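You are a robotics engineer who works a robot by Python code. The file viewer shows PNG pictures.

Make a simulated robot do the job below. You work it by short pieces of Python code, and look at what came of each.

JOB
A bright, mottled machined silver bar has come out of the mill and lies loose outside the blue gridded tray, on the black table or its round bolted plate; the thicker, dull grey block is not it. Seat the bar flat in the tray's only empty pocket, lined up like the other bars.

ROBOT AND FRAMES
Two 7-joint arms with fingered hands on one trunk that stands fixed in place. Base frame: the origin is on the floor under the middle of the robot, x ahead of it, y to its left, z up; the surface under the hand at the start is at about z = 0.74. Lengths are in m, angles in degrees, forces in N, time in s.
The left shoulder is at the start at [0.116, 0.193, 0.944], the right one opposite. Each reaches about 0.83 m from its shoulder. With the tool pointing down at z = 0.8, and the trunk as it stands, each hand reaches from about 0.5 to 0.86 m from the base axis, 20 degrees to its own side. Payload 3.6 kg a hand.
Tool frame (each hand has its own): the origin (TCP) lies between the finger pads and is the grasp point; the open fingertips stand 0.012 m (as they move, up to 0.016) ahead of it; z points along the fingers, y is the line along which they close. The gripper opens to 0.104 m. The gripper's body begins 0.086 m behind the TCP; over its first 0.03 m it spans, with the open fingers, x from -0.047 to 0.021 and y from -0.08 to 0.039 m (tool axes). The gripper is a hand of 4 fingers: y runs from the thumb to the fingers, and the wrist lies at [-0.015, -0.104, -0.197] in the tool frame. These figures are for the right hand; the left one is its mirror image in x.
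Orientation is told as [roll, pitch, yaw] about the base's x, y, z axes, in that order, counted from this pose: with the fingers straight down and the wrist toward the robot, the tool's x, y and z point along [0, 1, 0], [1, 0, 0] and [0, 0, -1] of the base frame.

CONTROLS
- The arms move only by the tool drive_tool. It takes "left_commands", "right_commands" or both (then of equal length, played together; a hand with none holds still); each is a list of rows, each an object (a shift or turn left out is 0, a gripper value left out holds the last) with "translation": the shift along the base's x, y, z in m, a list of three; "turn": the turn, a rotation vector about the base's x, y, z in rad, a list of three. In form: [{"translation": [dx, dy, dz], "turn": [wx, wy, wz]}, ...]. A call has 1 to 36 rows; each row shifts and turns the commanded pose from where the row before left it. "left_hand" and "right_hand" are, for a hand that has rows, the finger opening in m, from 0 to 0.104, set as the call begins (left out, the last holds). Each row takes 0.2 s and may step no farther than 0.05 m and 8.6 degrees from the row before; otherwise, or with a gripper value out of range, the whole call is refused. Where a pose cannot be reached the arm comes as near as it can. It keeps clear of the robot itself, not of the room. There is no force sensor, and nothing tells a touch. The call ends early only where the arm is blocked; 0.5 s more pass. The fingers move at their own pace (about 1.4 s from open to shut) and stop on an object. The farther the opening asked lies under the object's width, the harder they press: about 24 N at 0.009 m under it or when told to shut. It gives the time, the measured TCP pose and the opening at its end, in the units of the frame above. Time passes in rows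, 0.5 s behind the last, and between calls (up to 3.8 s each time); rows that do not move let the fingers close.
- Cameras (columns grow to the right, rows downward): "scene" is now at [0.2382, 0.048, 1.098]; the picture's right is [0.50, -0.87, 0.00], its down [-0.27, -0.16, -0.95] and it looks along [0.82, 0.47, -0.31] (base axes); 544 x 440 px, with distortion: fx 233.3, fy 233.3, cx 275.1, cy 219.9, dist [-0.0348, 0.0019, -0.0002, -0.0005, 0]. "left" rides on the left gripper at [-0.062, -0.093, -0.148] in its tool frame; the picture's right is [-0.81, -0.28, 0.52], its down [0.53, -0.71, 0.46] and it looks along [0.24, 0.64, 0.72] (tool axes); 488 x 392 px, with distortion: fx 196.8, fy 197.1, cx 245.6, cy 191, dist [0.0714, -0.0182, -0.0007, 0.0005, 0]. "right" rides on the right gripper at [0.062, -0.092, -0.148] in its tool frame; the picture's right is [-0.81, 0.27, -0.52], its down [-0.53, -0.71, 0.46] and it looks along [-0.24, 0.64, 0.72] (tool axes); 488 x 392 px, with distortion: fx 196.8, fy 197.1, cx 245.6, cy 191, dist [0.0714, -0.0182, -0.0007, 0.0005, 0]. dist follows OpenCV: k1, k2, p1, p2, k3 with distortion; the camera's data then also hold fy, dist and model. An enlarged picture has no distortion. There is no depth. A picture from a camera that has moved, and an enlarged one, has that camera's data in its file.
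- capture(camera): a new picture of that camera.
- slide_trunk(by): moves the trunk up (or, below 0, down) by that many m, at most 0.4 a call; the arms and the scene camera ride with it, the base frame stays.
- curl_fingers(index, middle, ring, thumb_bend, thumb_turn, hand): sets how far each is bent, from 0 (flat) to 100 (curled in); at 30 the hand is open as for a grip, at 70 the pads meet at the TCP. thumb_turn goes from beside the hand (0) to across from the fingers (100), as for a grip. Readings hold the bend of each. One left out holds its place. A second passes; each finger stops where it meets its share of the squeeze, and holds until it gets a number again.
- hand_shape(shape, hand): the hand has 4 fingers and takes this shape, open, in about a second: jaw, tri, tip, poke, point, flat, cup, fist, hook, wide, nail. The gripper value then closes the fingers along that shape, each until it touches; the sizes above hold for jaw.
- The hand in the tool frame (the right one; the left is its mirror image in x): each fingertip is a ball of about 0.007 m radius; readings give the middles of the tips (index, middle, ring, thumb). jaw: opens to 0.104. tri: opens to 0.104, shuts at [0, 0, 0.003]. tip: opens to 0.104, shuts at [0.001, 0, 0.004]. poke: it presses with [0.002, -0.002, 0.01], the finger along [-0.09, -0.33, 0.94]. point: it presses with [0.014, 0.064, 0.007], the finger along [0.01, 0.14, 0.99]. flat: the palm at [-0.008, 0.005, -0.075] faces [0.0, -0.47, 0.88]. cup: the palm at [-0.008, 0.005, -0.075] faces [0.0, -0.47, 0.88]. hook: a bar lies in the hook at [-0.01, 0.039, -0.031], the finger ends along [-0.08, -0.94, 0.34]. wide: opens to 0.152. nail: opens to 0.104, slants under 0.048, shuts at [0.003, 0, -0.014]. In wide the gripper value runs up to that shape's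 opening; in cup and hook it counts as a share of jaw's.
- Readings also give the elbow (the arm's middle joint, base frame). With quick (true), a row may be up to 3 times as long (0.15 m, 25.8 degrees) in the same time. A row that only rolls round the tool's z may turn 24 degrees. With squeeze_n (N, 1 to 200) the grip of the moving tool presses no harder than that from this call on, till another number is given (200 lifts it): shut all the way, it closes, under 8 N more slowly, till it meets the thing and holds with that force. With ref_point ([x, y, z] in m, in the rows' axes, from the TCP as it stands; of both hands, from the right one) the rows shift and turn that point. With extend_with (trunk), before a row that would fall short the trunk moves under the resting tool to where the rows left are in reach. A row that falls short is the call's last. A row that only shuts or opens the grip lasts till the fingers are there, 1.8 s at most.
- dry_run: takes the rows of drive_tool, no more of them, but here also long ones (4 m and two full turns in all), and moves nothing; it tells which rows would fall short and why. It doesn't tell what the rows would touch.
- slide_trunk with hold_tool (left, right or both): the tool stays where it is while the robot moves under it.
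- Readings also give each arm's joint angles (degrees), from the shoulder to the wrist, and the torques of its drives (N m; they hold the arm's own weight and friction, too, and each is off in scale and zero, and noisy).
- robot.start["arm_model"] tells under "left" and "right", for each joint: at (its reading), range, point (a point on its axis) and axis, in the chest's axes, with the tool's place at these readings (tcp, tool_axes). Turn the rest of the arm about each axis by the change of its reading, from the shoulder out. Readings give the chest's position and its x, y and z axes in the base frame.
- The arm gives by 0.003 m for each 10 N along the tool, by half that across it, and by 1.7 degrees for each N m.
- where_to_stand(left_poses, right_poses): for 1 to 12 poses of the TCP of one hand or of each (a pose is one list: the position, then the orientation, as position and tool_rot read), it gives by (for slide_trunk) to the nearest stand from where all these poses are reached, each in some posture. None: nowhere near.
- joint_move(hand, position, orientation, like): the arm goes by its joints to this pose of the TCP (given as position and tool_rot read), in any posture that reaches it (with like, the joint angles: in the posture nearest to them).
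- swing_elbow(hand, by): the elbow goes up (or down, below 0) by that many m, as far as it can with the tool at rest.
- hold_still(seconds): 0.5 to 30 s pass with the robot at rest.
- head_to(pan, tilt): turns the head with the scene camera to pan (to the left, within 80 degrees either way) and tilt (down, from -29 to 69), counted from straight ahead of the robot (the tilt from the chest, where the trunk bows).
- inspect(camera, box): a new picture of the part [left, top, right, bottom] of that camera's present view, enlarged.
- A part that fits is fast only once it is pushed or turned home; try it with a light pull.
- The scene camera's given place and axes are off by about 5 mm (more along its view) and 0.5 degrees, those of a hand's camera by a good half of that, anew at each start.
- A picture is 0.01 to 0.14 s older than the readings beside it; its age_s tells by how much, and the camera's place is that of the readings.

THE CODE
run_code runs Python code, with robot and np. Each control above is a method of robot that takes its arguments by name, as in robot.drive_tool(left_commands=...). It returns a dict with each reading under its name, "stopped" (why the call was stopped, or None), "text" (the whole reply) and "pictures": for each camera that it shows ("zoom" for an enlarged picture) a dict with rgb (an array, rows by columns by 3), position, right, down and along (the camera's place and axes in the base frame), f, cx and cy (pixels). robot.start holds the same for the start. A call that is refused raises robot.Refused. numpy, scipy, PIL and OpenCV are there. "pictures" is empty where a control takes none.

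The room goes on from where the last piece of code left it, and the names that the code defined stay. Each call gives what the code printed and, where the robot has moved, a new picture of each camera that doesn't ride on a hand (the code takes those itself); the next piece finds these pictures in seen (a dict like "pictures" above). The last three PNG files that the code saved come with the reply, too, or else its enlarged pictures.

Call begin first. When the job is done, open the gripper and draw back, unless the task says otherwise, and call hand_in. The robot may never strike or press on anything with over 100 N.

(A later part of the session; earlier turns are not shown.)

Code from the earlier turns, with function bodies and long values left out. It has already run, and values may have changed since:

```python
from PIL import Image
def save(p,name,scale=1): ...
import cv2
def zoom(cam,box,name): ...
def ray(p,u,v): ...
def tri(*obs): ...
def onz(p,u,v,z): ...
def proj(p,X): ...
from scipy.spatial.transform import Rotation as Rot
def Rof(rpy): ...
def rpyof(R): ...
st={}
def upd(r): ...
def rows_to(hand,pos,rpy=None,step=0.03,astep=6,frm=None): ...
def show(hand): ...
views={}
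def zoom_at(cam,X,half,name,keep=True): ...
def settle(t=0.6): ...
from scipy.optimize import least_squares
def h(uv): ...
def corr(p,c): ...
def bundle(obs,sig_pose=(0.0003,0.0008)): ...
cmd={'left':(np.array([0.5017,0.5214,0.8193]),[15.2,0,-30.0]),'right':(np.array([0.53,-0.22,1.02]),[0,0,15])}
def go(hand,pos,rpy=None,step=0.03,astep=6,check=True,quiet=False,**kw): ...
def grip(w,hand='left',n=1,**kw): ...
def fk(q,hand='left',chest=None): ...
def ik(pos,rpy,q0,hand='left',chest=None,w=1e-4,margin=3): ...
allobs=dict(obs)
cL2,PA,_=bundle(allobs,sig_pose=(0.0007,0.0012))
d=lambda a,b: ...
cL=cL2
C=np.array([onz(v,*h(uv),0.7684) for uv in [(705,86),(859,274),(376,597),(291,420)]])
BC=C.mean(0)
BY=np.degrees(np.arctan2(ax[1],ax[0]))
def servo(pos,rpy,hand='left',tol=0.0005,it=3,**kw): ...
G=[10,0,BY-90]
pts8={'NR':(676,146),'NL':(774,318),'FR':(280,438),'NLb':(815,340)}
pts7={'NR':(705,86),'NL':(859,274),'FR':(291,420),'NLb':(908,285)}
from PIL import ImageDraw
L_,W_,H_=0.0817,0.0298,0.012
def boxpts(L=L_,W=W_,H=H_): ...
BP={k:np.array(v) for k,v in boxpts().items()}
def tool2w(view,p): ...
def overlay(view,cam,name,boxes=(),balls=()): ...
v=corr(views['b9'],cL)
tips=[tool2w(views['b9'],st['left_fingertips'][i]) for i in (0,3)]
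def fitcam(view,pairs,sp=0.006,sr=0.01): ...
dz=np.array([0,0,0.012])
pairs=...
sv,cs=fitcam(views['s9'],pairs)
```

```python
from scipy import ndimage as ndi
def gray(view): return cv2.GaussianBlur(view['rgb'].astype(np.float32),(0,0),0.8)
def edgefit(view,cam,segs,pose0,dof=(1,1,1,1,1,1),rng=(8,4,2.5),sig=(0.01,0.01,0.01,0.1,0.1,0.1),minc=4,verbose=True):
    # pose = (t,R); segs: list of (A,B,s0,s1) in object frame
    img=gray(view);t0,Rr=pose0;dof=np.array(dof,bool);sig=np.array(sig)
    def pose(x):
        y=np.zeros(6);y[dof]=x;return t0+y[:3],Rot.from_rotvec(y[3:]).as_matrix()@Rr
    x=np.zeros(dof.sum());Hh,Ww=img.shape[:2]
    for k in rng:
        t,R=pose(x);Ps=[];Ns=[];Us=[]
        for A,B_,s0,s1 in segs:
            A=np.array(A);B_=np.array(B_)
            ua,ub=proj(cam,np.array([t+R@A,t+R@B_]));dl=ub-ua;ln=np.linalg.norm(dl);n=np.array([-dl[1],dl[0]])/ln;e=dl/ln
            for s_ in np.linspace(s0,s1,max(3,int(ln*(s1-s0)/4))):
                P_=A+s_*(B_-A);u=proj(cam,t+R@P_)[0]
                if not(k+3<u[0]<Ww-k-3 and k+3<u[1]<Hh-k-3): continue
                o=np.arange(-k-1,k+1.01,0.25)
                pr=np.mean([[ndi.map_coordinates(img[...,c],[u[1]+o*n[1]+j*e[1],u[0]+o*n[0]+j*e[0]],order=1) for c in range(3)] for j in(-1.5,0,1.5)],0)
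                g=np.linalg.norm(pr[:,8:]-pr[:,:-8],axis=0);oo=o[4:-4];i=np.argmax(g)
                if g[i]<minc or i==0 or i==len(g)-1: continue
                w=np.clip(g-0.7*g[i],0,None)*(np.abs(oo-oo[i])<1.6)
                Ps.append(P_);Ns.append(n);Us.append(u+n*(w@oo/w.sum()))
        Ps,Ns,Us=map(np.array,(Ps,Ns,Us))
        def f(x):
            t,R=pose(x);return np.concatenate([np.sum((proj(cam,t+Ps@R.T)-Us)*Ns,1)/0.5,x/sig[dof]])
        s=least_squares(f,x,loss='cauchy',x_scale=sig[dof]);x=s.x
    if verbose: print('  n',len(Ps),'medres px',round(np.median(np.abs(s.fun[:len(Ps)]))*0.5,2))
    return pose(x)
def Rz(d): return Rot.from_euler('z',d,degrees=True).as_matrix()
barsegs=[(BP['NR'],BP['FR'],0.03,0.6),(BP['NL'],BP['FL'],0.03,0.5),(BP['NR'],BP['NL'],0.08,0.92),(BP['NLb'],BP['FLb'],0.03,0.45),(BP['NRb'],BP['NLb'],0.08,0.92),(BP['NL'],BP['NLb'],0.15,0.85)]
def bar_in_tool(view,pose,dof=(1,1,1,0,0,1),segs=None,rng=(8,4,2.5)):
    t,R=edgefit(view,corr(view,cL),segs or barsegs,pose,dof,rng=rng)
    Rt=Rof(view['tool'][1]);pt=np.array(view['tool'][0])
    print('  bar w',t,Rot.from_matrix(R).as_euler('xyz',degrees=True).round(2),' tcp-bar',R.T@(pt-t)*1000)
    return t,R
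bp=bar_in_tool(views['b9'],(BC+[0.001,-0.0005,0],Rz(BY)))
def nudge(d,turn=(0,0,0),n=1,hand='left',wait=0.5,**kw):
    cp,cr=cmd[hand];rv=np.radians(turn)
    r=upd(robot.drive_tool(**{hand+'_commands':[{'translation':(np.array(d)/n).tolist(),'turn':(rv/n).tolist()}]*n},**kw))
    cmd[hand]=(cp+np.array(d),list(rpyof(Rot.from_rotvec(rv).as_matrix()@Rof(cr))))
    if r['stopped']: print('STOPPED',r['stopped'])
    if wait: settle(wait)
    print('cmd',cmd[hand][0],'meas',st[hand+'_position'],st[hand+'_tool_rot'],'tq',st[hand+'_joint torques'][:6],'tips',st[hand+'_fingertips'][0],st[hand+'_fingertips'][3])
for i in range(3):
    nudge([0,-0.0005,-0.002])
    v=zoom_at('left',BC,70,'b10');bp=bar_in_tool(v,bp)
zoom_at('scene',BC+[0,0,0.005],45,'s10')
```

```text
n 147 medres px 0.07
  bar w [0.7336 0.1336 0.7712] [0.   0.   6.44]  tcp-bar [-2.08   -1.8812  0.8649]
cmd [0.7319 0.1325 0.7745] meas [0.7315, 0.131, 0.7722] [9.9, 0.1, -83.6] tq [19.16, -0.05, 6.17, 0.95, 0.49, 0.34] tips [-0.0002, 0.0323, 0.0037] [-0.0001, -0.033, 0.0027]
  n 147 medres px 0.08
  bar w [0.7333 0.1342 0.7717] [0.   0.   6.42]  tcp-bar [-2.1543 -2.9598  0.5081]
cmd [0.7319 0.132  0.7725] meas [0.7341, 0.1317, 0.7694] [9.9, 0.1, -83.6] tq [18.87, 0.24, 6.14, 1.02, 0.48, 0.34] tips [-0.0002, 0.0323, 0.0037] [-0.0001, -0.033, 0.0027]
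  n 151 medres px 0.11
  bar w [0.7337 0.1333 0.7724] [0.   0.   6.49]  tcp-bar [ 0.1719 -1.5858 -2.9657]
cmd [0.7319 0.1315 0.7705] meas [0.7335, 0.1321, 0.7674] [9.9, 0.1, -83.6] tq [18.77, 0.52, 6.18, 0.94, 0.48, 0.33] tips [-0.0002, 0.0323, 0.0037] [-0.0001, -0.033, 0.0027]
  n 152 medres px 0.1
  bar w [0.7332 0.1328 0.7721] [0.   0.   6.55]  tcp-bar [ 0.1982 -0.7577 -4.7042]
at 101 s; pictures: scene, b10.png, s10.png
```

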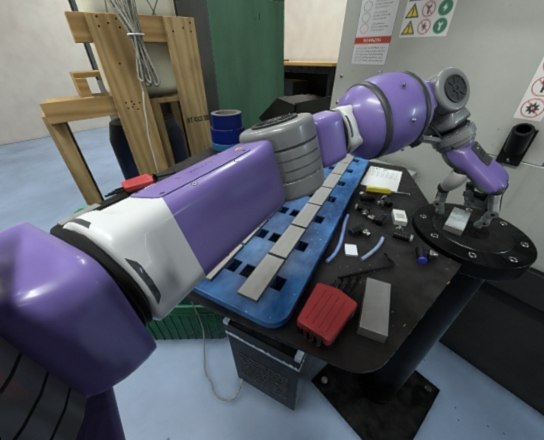

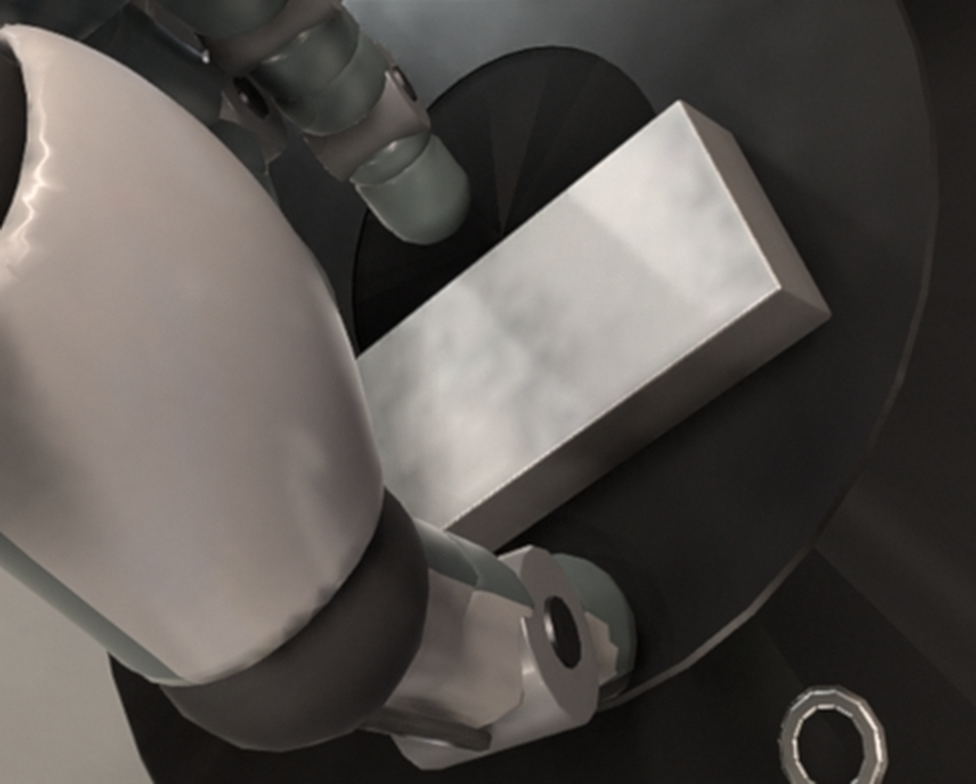

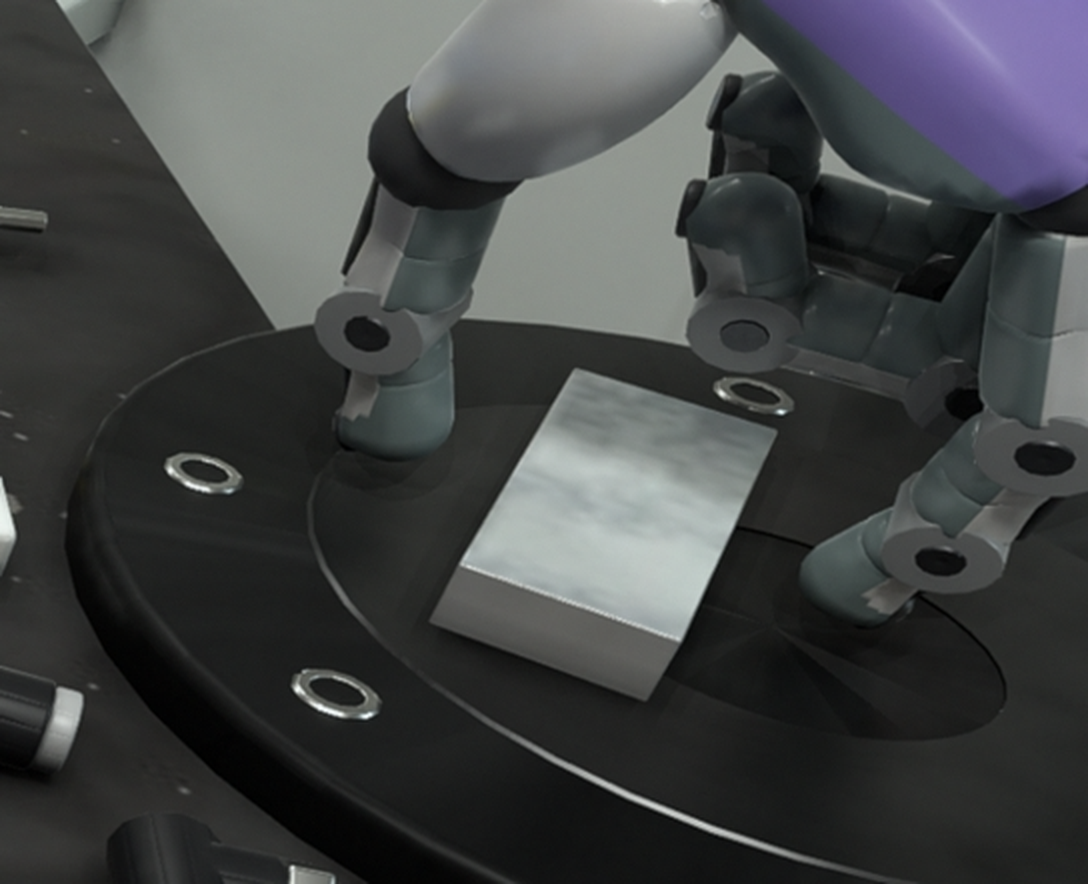

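```python
def track(a,b,box):
    x0,y0,x1,y1=box;A=gray(a);B_=gray(b)
    m=cv2.matchTemplate(B_,A[y0:y1,x0:x1],cv2.TM_CCOEFF_NORMED);j,i=np.unravel_index(np.argmax(m),m.shape)
    dx=(m[j,i+1]-m[j,i-1])/(2*(2*m[j,i]-m[j,i+1]-m[j,i-1]));dy=(m[j+1,i]-m[j-1,i])/(2*(2*m[j,i]-m[j+1,i]-m[j-1,i]))
    return np.array([i+dx-x0,j+dy-y0]).round(2)
ref=views['s10']
def chk(name):
    v=zoom_at('scene',BC+[0,0,0.005],45,name)
    print('   thumb',track(ref,v,(160,148,215,200)),'index',track(ref,v,(445,262,498,300)),'palm',track(ref,v,(340,85,410,180)),'bar',track(ref,v,(215,270,340,350)),'f',v['f'])
    return v
for i in range(2):
    nudge([0,0,-0.0015]);v=chk('s11')
im=np.clip((v['rgb'].astype(float)-15)*4,0,255).astype(np.uint8)
Image.fromarray(im).resize((1088,884),Image.LANCZOS).save('enh.png')
```

```text
cmd [0.7319 0.1315 0.769 ] meas [0.7324, 0.1319, 0.7661] [9.9, 0.1, -83.6] tq [18.9, 0.48, 6.12, 0.95, 0.49, 0.34] tips [-0.0002, 0.0323, 0.0037] [-0.0001, -0.033, 0.0027]
   thumb [-1.29  2.53] index [-1.84  2.56] palm [-1.66  2.6 ] bar [ 0.01 -0.01] f 1319.0
cmd [0.7319 0.1315 0.7675] meas [0.734, 0.1287, 0.7653] [9.9, 0.1, -83.6] tq [18.78, 0.13, 6.15, 0.95, 0.48, 0.34] tips [-0.0002, 0.0323, 0.0037] [-0.0001, -0.033, 0.0027]
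   thumb [1.98 6.59] index [1.89 7.08] palm [2.  6.9] bar [ 0.01 -0.01] f 1319.0
at 103 s; pictures: scene, s11.png, enh.png
```

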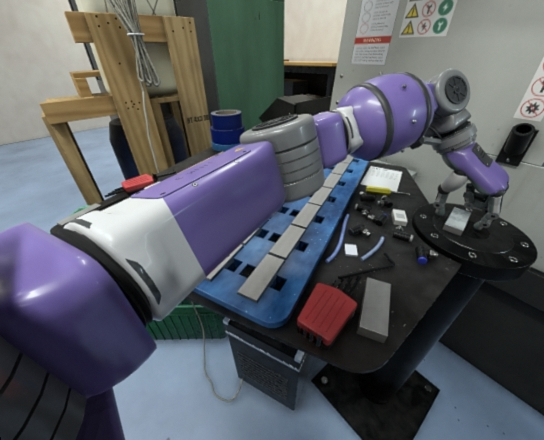

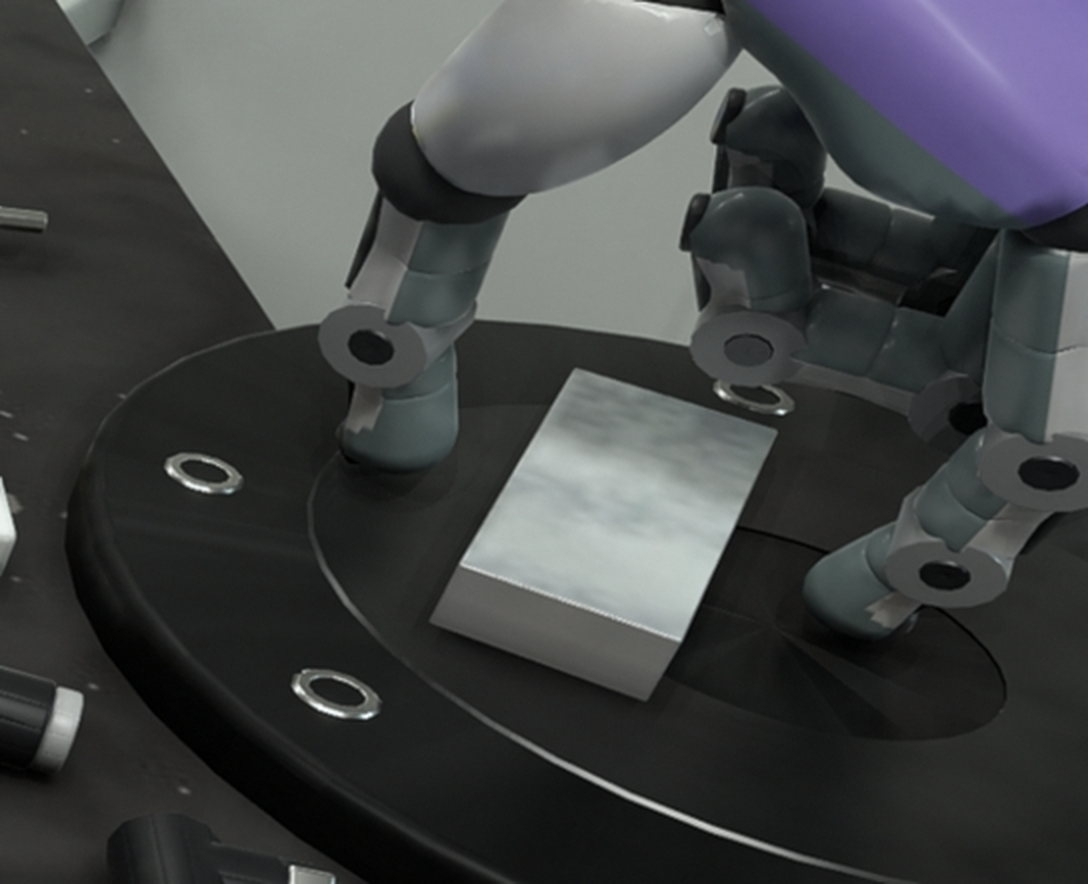

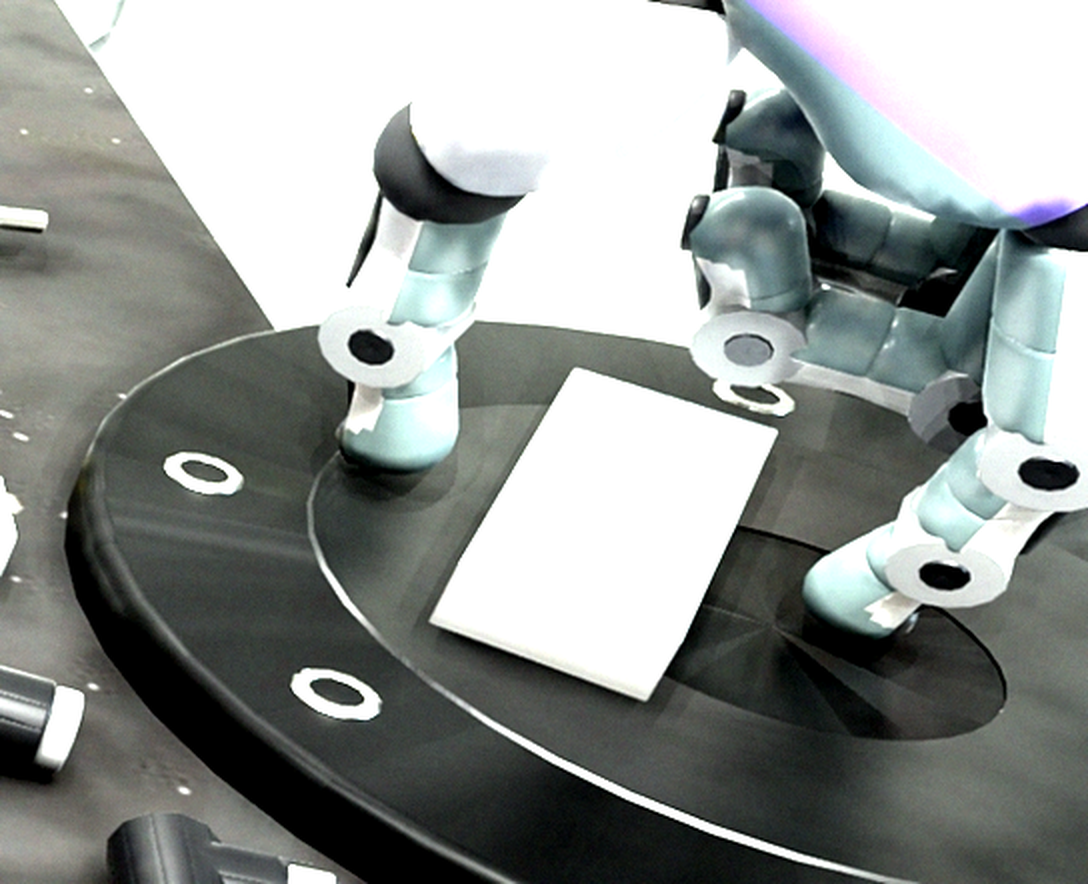

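```python
for i in range(4):
    nudge([0,0,-0.001]);v=chk('s11')
    tq=st['left_joint torques']
    if tq[0]<18.0 or abs(tq[5]-0.34)>0.08: break
v=zoom_at('left',BC,70,'b11');bp=bar_in_tool(v,bp)
```

```text
cmd [0.7319 0.1315 0.7665] meas [0.732, 0.1299, 0.7637] [9.9, 0.1, -83.6] tq [18.19, 0.7, 5.9, 0.9, 0.38, 0.32] tips [-0.0006, 0.0317, 0.0043] [-0.0001, -0.033, 0.0027]
   thumb [-1.78  9.08] index [-0.66  8.77] palm [-2.11  9.6 ] bar [-0.01  0.01] f 1319.0
cmd [0.7319 0.1315 0.7655] meas [0.7323, 0.1296, 0.7637] [9.8, 0.1, -83.6] tq [17.7, 0.48, 5.46, 1.11, 0.27, 0.33] tips [-0.0001, 0.0314, 0.0046] [-0.0001, -0.033, 0.0027]
   thumb [ 1.42 10.15] index [-0.38  8.42] palm [-0.81  9.69] bar [-0.04  0.16] f 1319.0
  n 152 medres px 0.11
  bar w [0.7338 0.1334 0.7732] [0.  0.  6.5]  tcp-bar [-1.9207 -3.585  -9.4888]
at 105 s; pictures: scene, s11.png, b11.png
```

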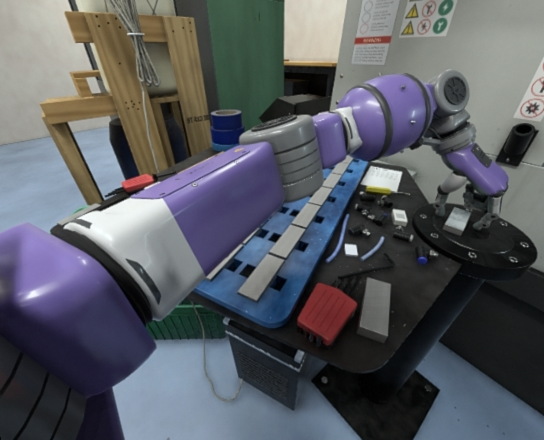

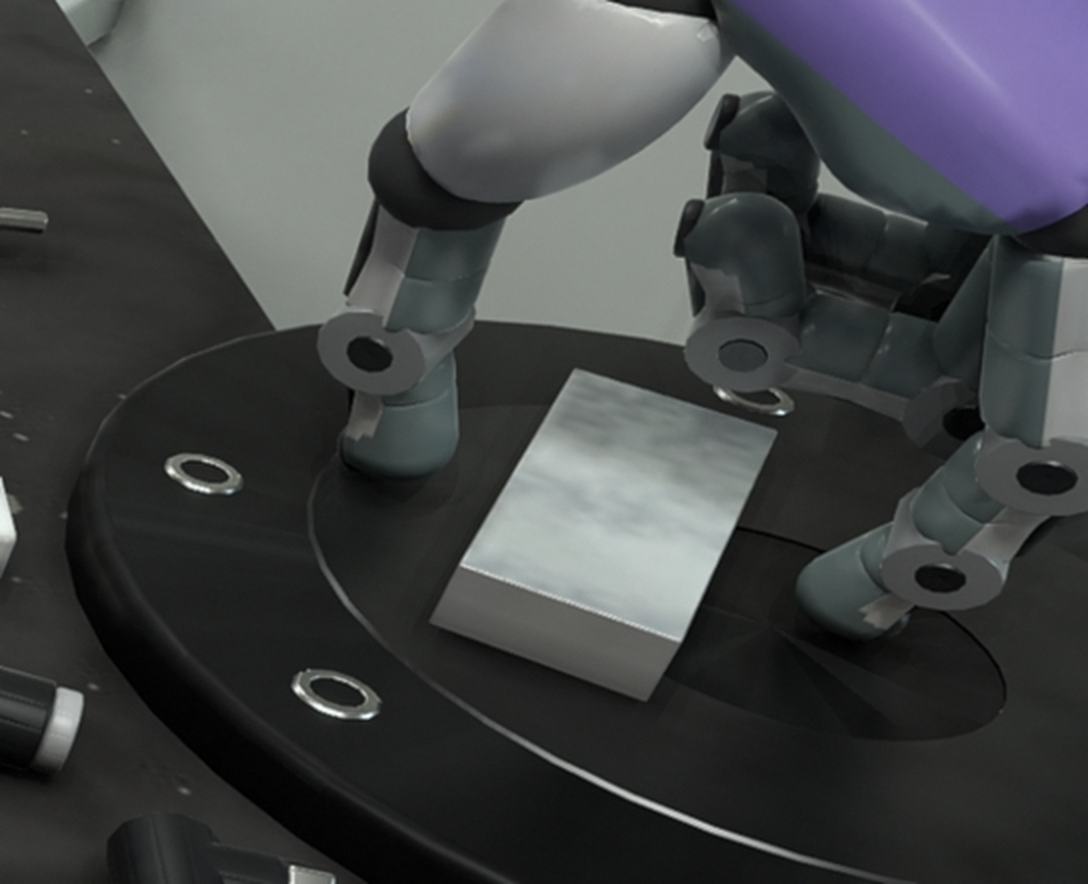

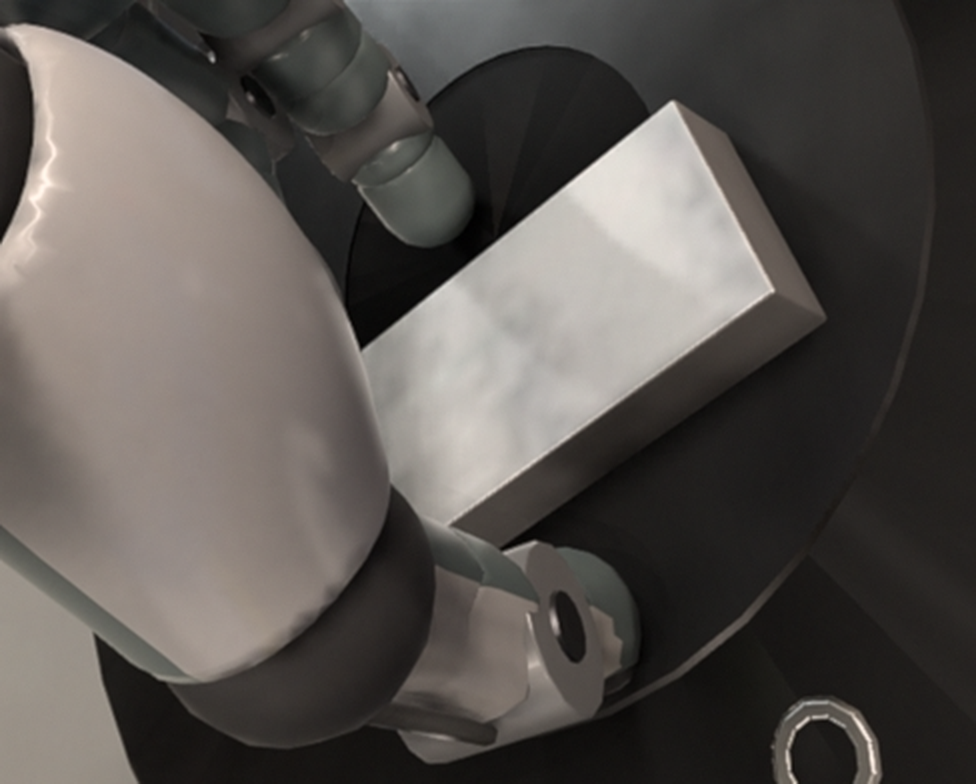

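```python
nudge([-0.0005,0,0.0023]);v=chk('s11')
grip(0.036)
r=grip(0.0,squeeze_n=16);settle(0.8);print(st['left_opening'],st['left_fingertips'],st['left_joint torques'])
v=chk('s12')
v=zoom_at('left',BC,70,'b12');bp=bar_in_tool(v,bp)
```

```text
cmd [0.7314 0.1315 0.7678] meas [0.7325, 0.1311, 0.7659] [9.9, 0.1, -83.6] tq [18.39, -0.2, 6.35, 0.59, 0.48, 0.34] tips [-0.0001, 0.0314, 0.0046] [-0.0001, -0.033, 0.0027]
   thumb [-5.94  4.79] index [-4.86  5.37] palm [-5.91  4.58] bar [-3.33 -1.67] f 1317.8
open 0.0355 bend [58.0, 93.0, 95.0, 56.0, 100.0] tips [[-0.0004, 0.0226, 0.0042], [0.0089, -0.0036, -0.0477], [0.0247, -0.0074, -0.0563], [0.0001, -0.0242, 0.0016]]
open 0.0267 bend [61.0, 96.0, 98.0, 59.0, 100.0] tips [[0.0003, 0.0186, 0.0042], [0.0081, -0.0038, -0.0521], [0.0248, -0.0059, -0.06], [0.0, -0.0211, 0.0022]]
0.0264 [[0.0003, 0.0186, 0.0042], [0.008, -0.003, -0.0581], [0.0253, -0.005, -0.0654], [0.0, -0.0211, 0.0022]] [19.1, 0.07, 6.52, 0.61, 0.54, 0.38, 0.14]
   thumb [29.28 18.59] index [-48.71  -7.46] palm [-312.78  208.22] bar [-4.71 -2.17] f 1317.8
  n 144 medres px 0.09
  bar w [0.7323 0.1339 0.7716] [0.   0.   6.63]  tcp-bar [-0.1027 -2.8664 -5.93  ]
at 109 s; pictures: scene, s11.png, s12.png, b12.png
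```

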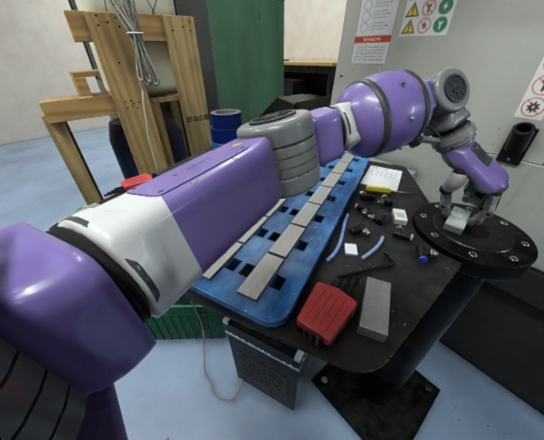

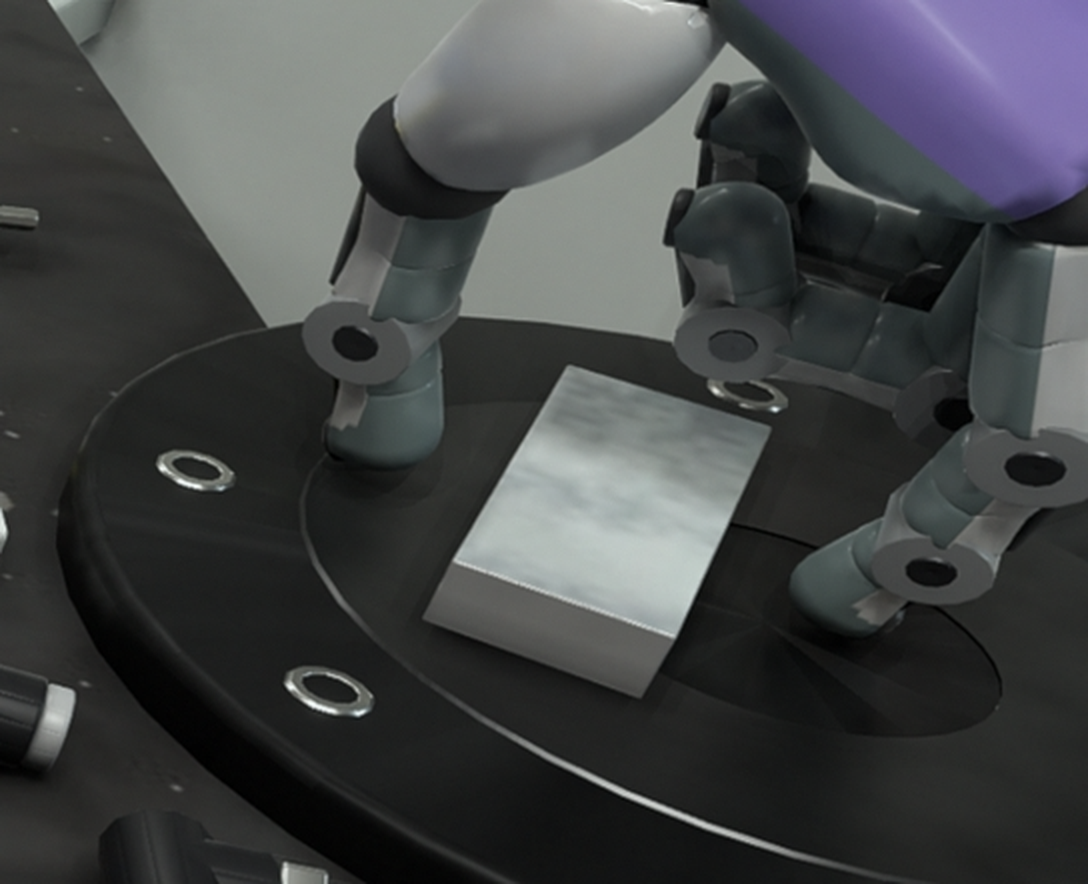

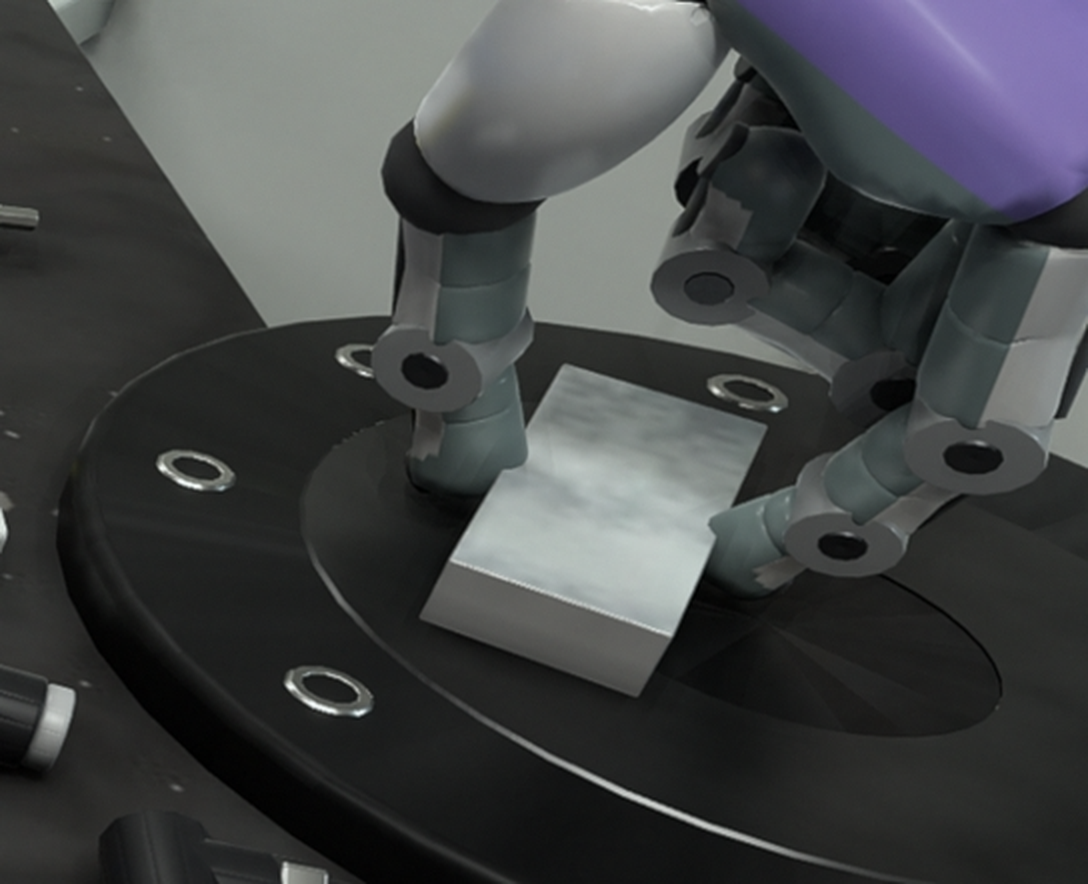

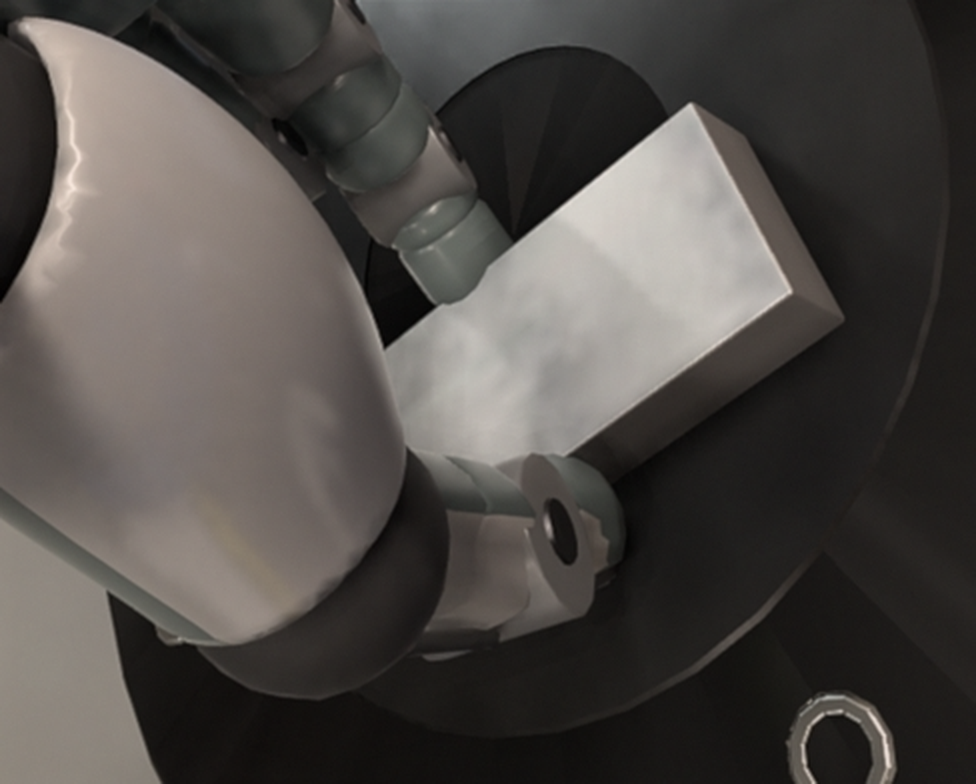

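```python
def rel(view,pose):
    Rt=Rof(view['tool'][1]);pt=np.array(view['tool'][0]);return Rt.T@(pose[0]-pt),Rt.T@pose[1]
def absp(relp,tool=None):
    tool=tool or (st['left_position'],st['left_tool_rot'])
    Rt=Rof(tool[1]);return np.array(tool[0])+Rt@relp[0],Rt@relp[1]
heldsegs=[(BP['NR'],BP['FR'],0.03,0.38),(BP['NR'],BP['FR'],0.62,0.7),(BP['NL'],BP['FL'],0.03,0.42),(BP['NR'],BP['NL'],0.08,0.92),(BP['NLb'],BP['FLb'],0.03,0.4),(BP['NRb'],BP['NLb'],0.08,0.92),(BP['NL'],BP['NLb'],0.15,0.85)]
bp12=bar_in_tool(views['b12'],bp,dof=(1,1,1,1,1,1),segs=heldsegs)
rel0=rel(views['b12'],bp12)
nudge([0,0,0.010],n=4)
v=zoom_at('left',absp(rel0)[0],70,'b13');bp=bar_in_tool(v,absp(rel0),dof=(1,1,1,1,1,1),segs=heldsegs)
print(st['left_opening'])
zoom_at('scene',BC+[0,0,0.005],45,'s13')
```

```text
n 132 medres px 0.05
  bar w [0.7323 0.1338 0.7715] [-0.2   0.06  6.58]  tcp-bar [-0.1302 -2.7558 -5.807 ]
cmd [0.7314 0.1315 0.7778] meas [0.7315, 0.1302, 0.776] [9.9, 0.1, -83.6] tq [19.0, 0.28, 6.55, 0.76, 0.57, 0.39] tips [0.0003, 0.0186, 0.0042] [0.0, -0.0211, 0.0022]
  n 133 medres px 0.07
  bar w [0.7322 0.1334 0.7833] [ 0.43 -0.    6.76]  tcp-bar [-1.116  -3.1441 -7.2836]
0.0263
at 111 s; pictures: scene, b13.png, s13.png
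```

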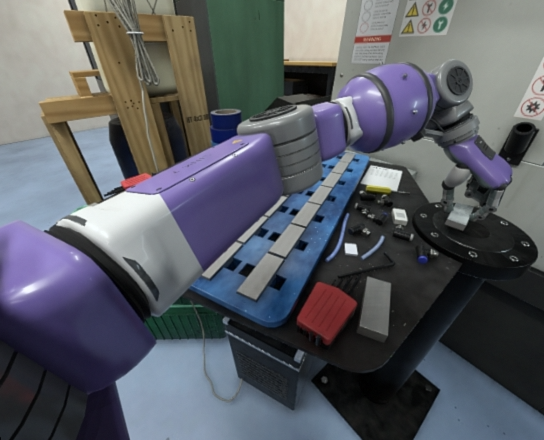

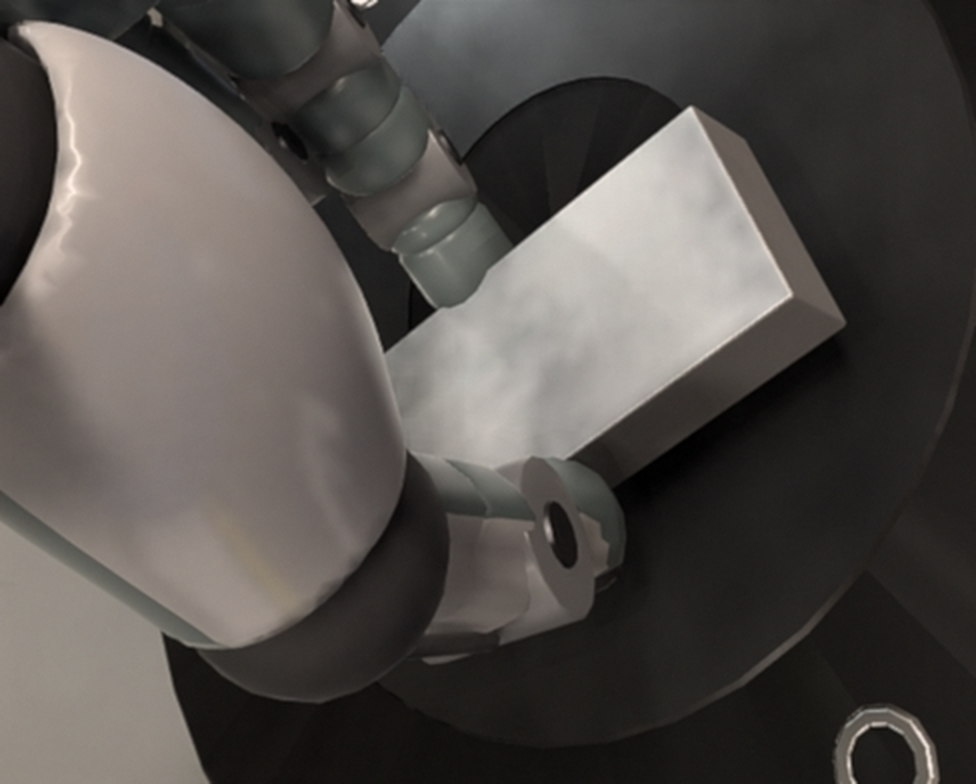

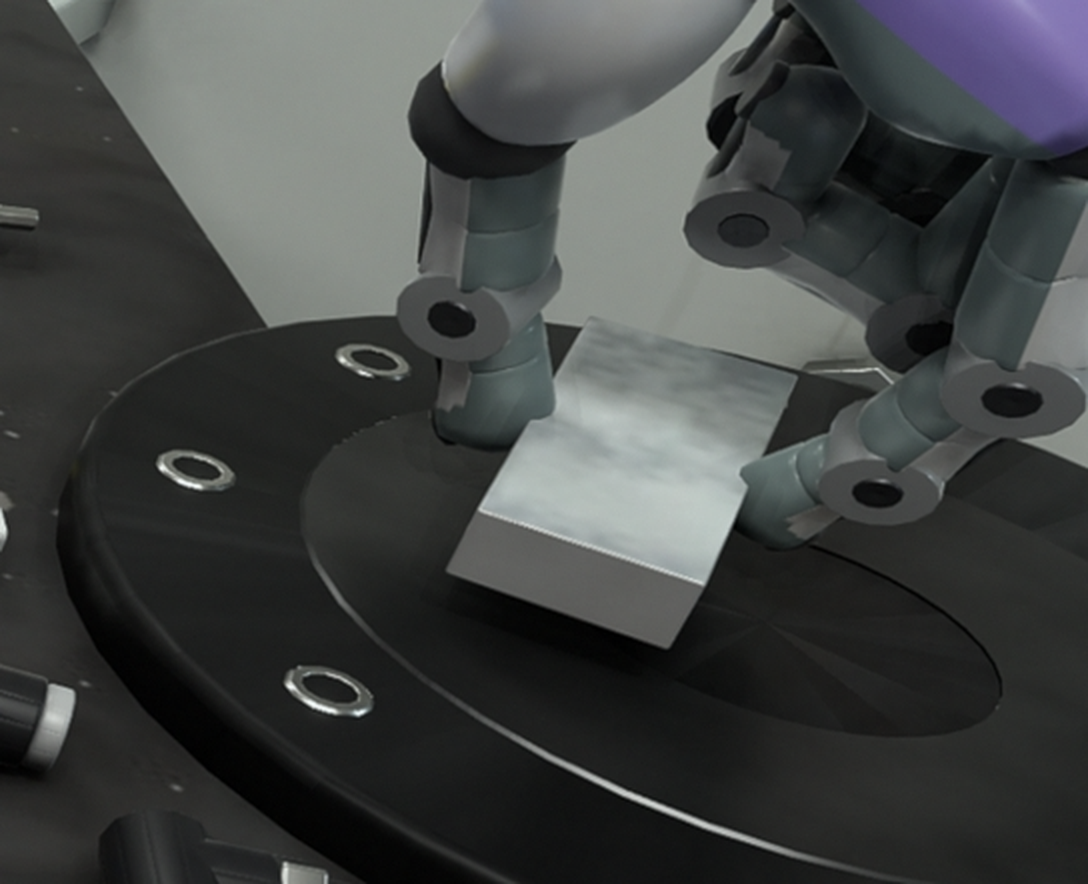

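```python
go('left',[0.72,0.135,0.86],step=0.012)
go('left',[0.60,0.30,0.87],[10,0,-75],step=0.015,astep=2)
print(st['left_opening'])
def chest_at(z):
    a=np.radians(np.interp(z,[0.9047,0.9561,1.0823],[43.65,40.9,34]));x=np.interp(z,[0.9047,0.9561,0.9964,1.0823],[0.116,0.1005,0.0896,0.0688])
    return np.array([x,0,z]),np.array([[np.cos(a),0,-np.sin(a)],[0,1,0],[np.sin(a),0,np.cos(a)]]).T
for z in (0.91,0.96,1.0,1.04,1.08):
  for q0 in ([100,70,-30,70,100,-90,-70],[60,70,10,70,100,-90,-70]):
    q,e,pts=ik(np.array([0.54,0.503,0.768]),[10,0,-67.3],q0,chest=chest_at(z));print(z,q.round(0),round(e,4),pts[3])
```

```text
left [0.7212, 0.1351, 0.8577] [9.9, 0.1, -83.6] open 0.0263 q [144.2, 22.6, -74.1, 39.5, 110.7, -86.5, -65.7] elbow [0.4216, 0.2876, 0.9556] stopped None
left [0.6004, 0.2988, 0.8671] [9.6, 0.2, -75.4] open 0.0263 q [140.0, 60.0, -69.2, 78.5, 113.3, -88.1, -54.2] elbow [0.3032, 0.451, 0.9355] stopped None
0.0263
0.91 [102.  73. -29.  65. 103. -97. -78.] 0.0 [0.2326 0.4864 0.8622]
0.91 [  94.   64.   -7.   65.   89. -107.  -77.] 0.0 [0.255  0.472  0.8309]
0.96 [ 94.  71. -30.  63. 104. -91. -82.] 0.0 [0.2223 0.4827 0.8976]
0.96 [  86.   62.   -7.   63.   88. -101.  -81.] 0.0 [0.2415 0.4666 0.8631]
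1.0 [ 89.  68. -31.  60. 104. -88. -86.] 0.0 [0.2191 0.4773 0.9244]
1.0 [ 82.  60.  -8.  60.  87. -98. -85.] 0.0 [0.2351 0.4602 0.89  ]
1.04 [ 85.  65. -32.  55. 103. -84. -91.] 0.0 [0.22   0.4693 0.9503]
1.04 [ 78.  57.  -9.  55.  85. -94. -90.] 0.0 [0.2328 0.4518 0.9183]
1.08 [ 82.  61. -33.  48. 101. -82. -96.] 0.0 [0.2257 0.4573 0.9761]
1.08 [ 77.  54. -11.  48.  83. -91. -95.] 0.0 [0.2353 0.4408 0.9494]
at 116 s; pictures: scene
```

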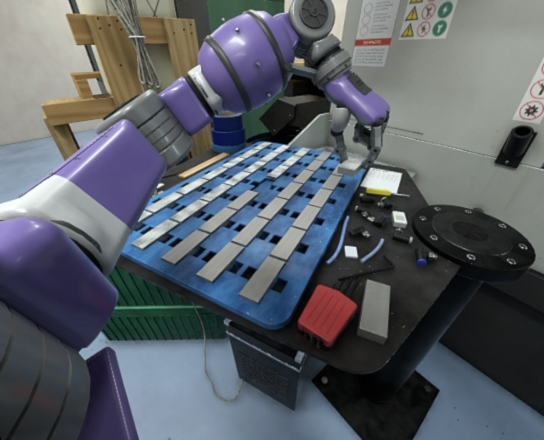

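```python
r=upd(robot.slide_trunk(by=0.10,hold_tool='left'));show('left');print(st['chest position'])
cmd['left']=(np.array(st['left_position']),st['left_tool_rot'])
PC=np.mean([PA[k] for k in('FR','FL','NR','NL')],0);ax=PA['FR']+PA['FL']-PA['NR']-PA['NL'];PY=np.degrees(np.arctan2(ax[1],ax[0]));print(PC,PY)
go('left',[PC[0],PC[1],0.85],[10,0,PY-90.2],step=0.015,astep=2)
go('left',[PC[0],PC[1],0.81],step=0.01);settle(1);show('left')
v=zoom_at('left',PC+[0,0,0.015],80,'c1')
zoom_at('scene',PC+[0,0,0.015],45,'t1')
```

```text
left [0.6007, 0.2989, 0.8652] [9.6, 0.1, -75.1] open 0.0262 q [123.9, 60.3, -74.7, 77.9, 112.8, -74.8, -62.3] elbow [0.281, 0.4519, 1.0078] stopped None
[0.0834, 0.0001, 1.0218]
[0.5399 0.5029 0.7662] 22.68512555627831
left [0.5402, 0.5036, 0.8522] [10.1, -0.3, -67.7] open 0.0264 q [122.0, 73.2, -72.3, 57.4, 118.0, -86.3, -85.8] elbow [0.2161, 0.4832, 1.0038] stopped None
left [0.5402, 0.5017, 0.8119] [10.1, -0.2, -67.7] open 0.0264 q [115.9, 73.5, -72.4, 57.9, 120.1, -81.3, -89.0] elbow [0.214, 0.484, 0.9917] stopped None
left [0.5403, 0.5017, 0.8122] [10.1, -0.1, -67.6] open 0.0264 q [115.9, 73.5, -72.3, 57.9, 120.1, -81.3, -89.0] elbow [0.214, 0.484, 0.9917] stopped None
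at 124 s; pictures: scene, c1.png, t1.png
```

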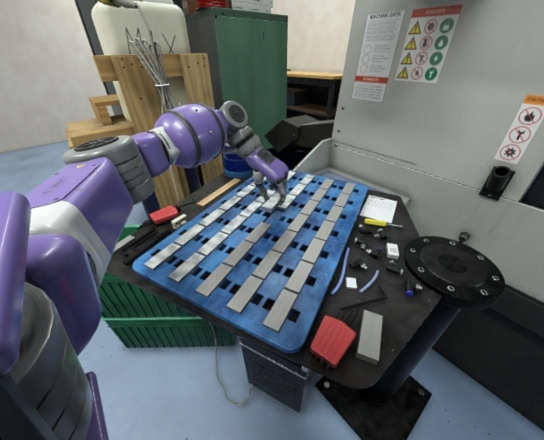

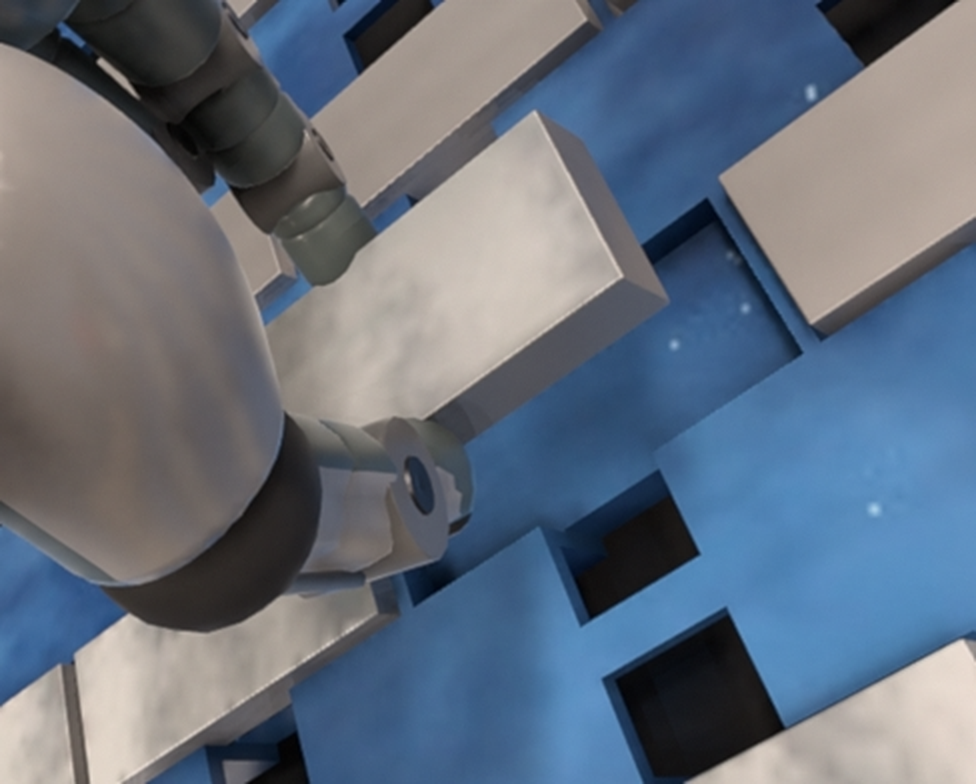

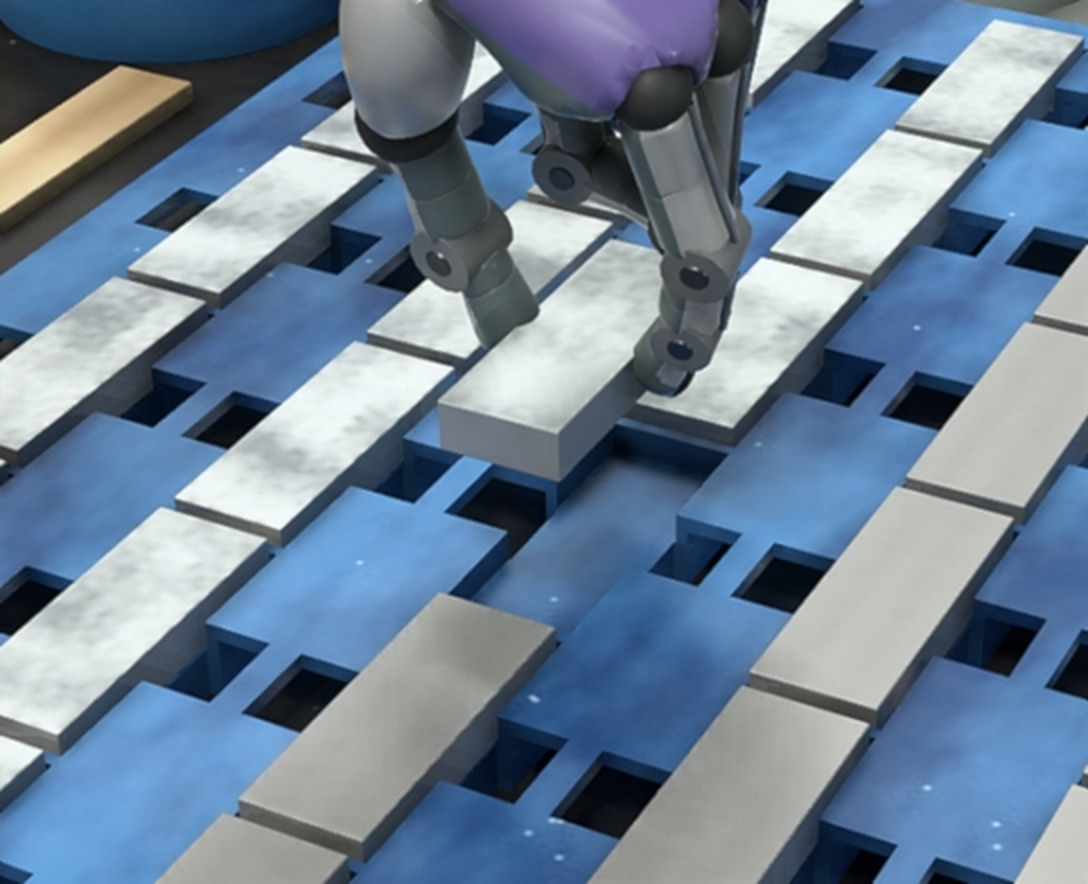

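```python
RP=Rz(PY)
allobs['nLN']={'p1':(715,578),'p4':(495,649)};allobs['nLF']={'p1':(585,659),'p4':(377,630)}
allobs['nRN']={'p1':(400,89),'p4':(567,108)};allobs['nRF']={'p1':(314,179),'p4':(453,127),'p3':(298,78),'p2b':(226,43)}
cL3,PB,_=bundle({k:v for k,v in allobs.items() if 'p1' in v},sig_pose=(0.0007,0.0012))
PCb=np.mean([PB[k] for k in('FR','FL','NR','NL')],0);ax=PB['FR']+PB['FL']-PB['NR']-PB['NL'];Rb=Rz(np.degrees(np.arctan2(ax[1],ax[0])))
for k in PB: print(k,(Rb.T@(PB[k]-PCb)*1000).round(1))
```

```text
cost 29.143097324145824 74 c [-0.001   0.0024  0.0001 -0.0019 -0.001   0.0017] sd [0.0018 0.0015 0.0019 0.0039 0.0037 0.0043] ptsd [0.0016 0.0015 0.0023]
[[-0.0002  0.0002 -0.0004 -0.0004 -0.0005  0.0001]
 [ 0.0002 -0.0003 -0.0004  0.0002  0.0003 -0.0001]
 [-0.0002  0.0002  0.0008  0.     -0.0001 -0.0003]
 [ 0.0002 -0.     -0.      0.0001  0.0002  0.0003]]
FR [ 41.5 -15.9   0.2]
FL [41.4 15.9  0.3]
NR [-41.5 -15.9  -0.2]
NL [-41.4  15.9  -0.3]
RSF [ 11.7 -33.5   0.4]
RSN [-12.  -33.3   0.2]
LSF [11.8 33.5  0.2]
LSN [-12.   33.5   0.1]
LiF [11.9 16.1  0.3]
A [-21.3  -1.2  -7.9]
B [-35.3   0.6  -8. ]
C [ 48.5 -20.4   0.6]
fbR [ 46.3 -14.5   4.7]
fbL [46.8 15.2  3.6]
nbR [-45.9 -14.9   4.6]
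nbL [-46.2  14.9   5. ]
nLN [-12.4  42.    0.9]
nLF [11.4 41.9  0.7]
nRN [-11.9 -41.9   0. ]
nRF [ 11.8 -41.9  -0.2]
at 124 s; pictures: none, as the robot has not moved
```

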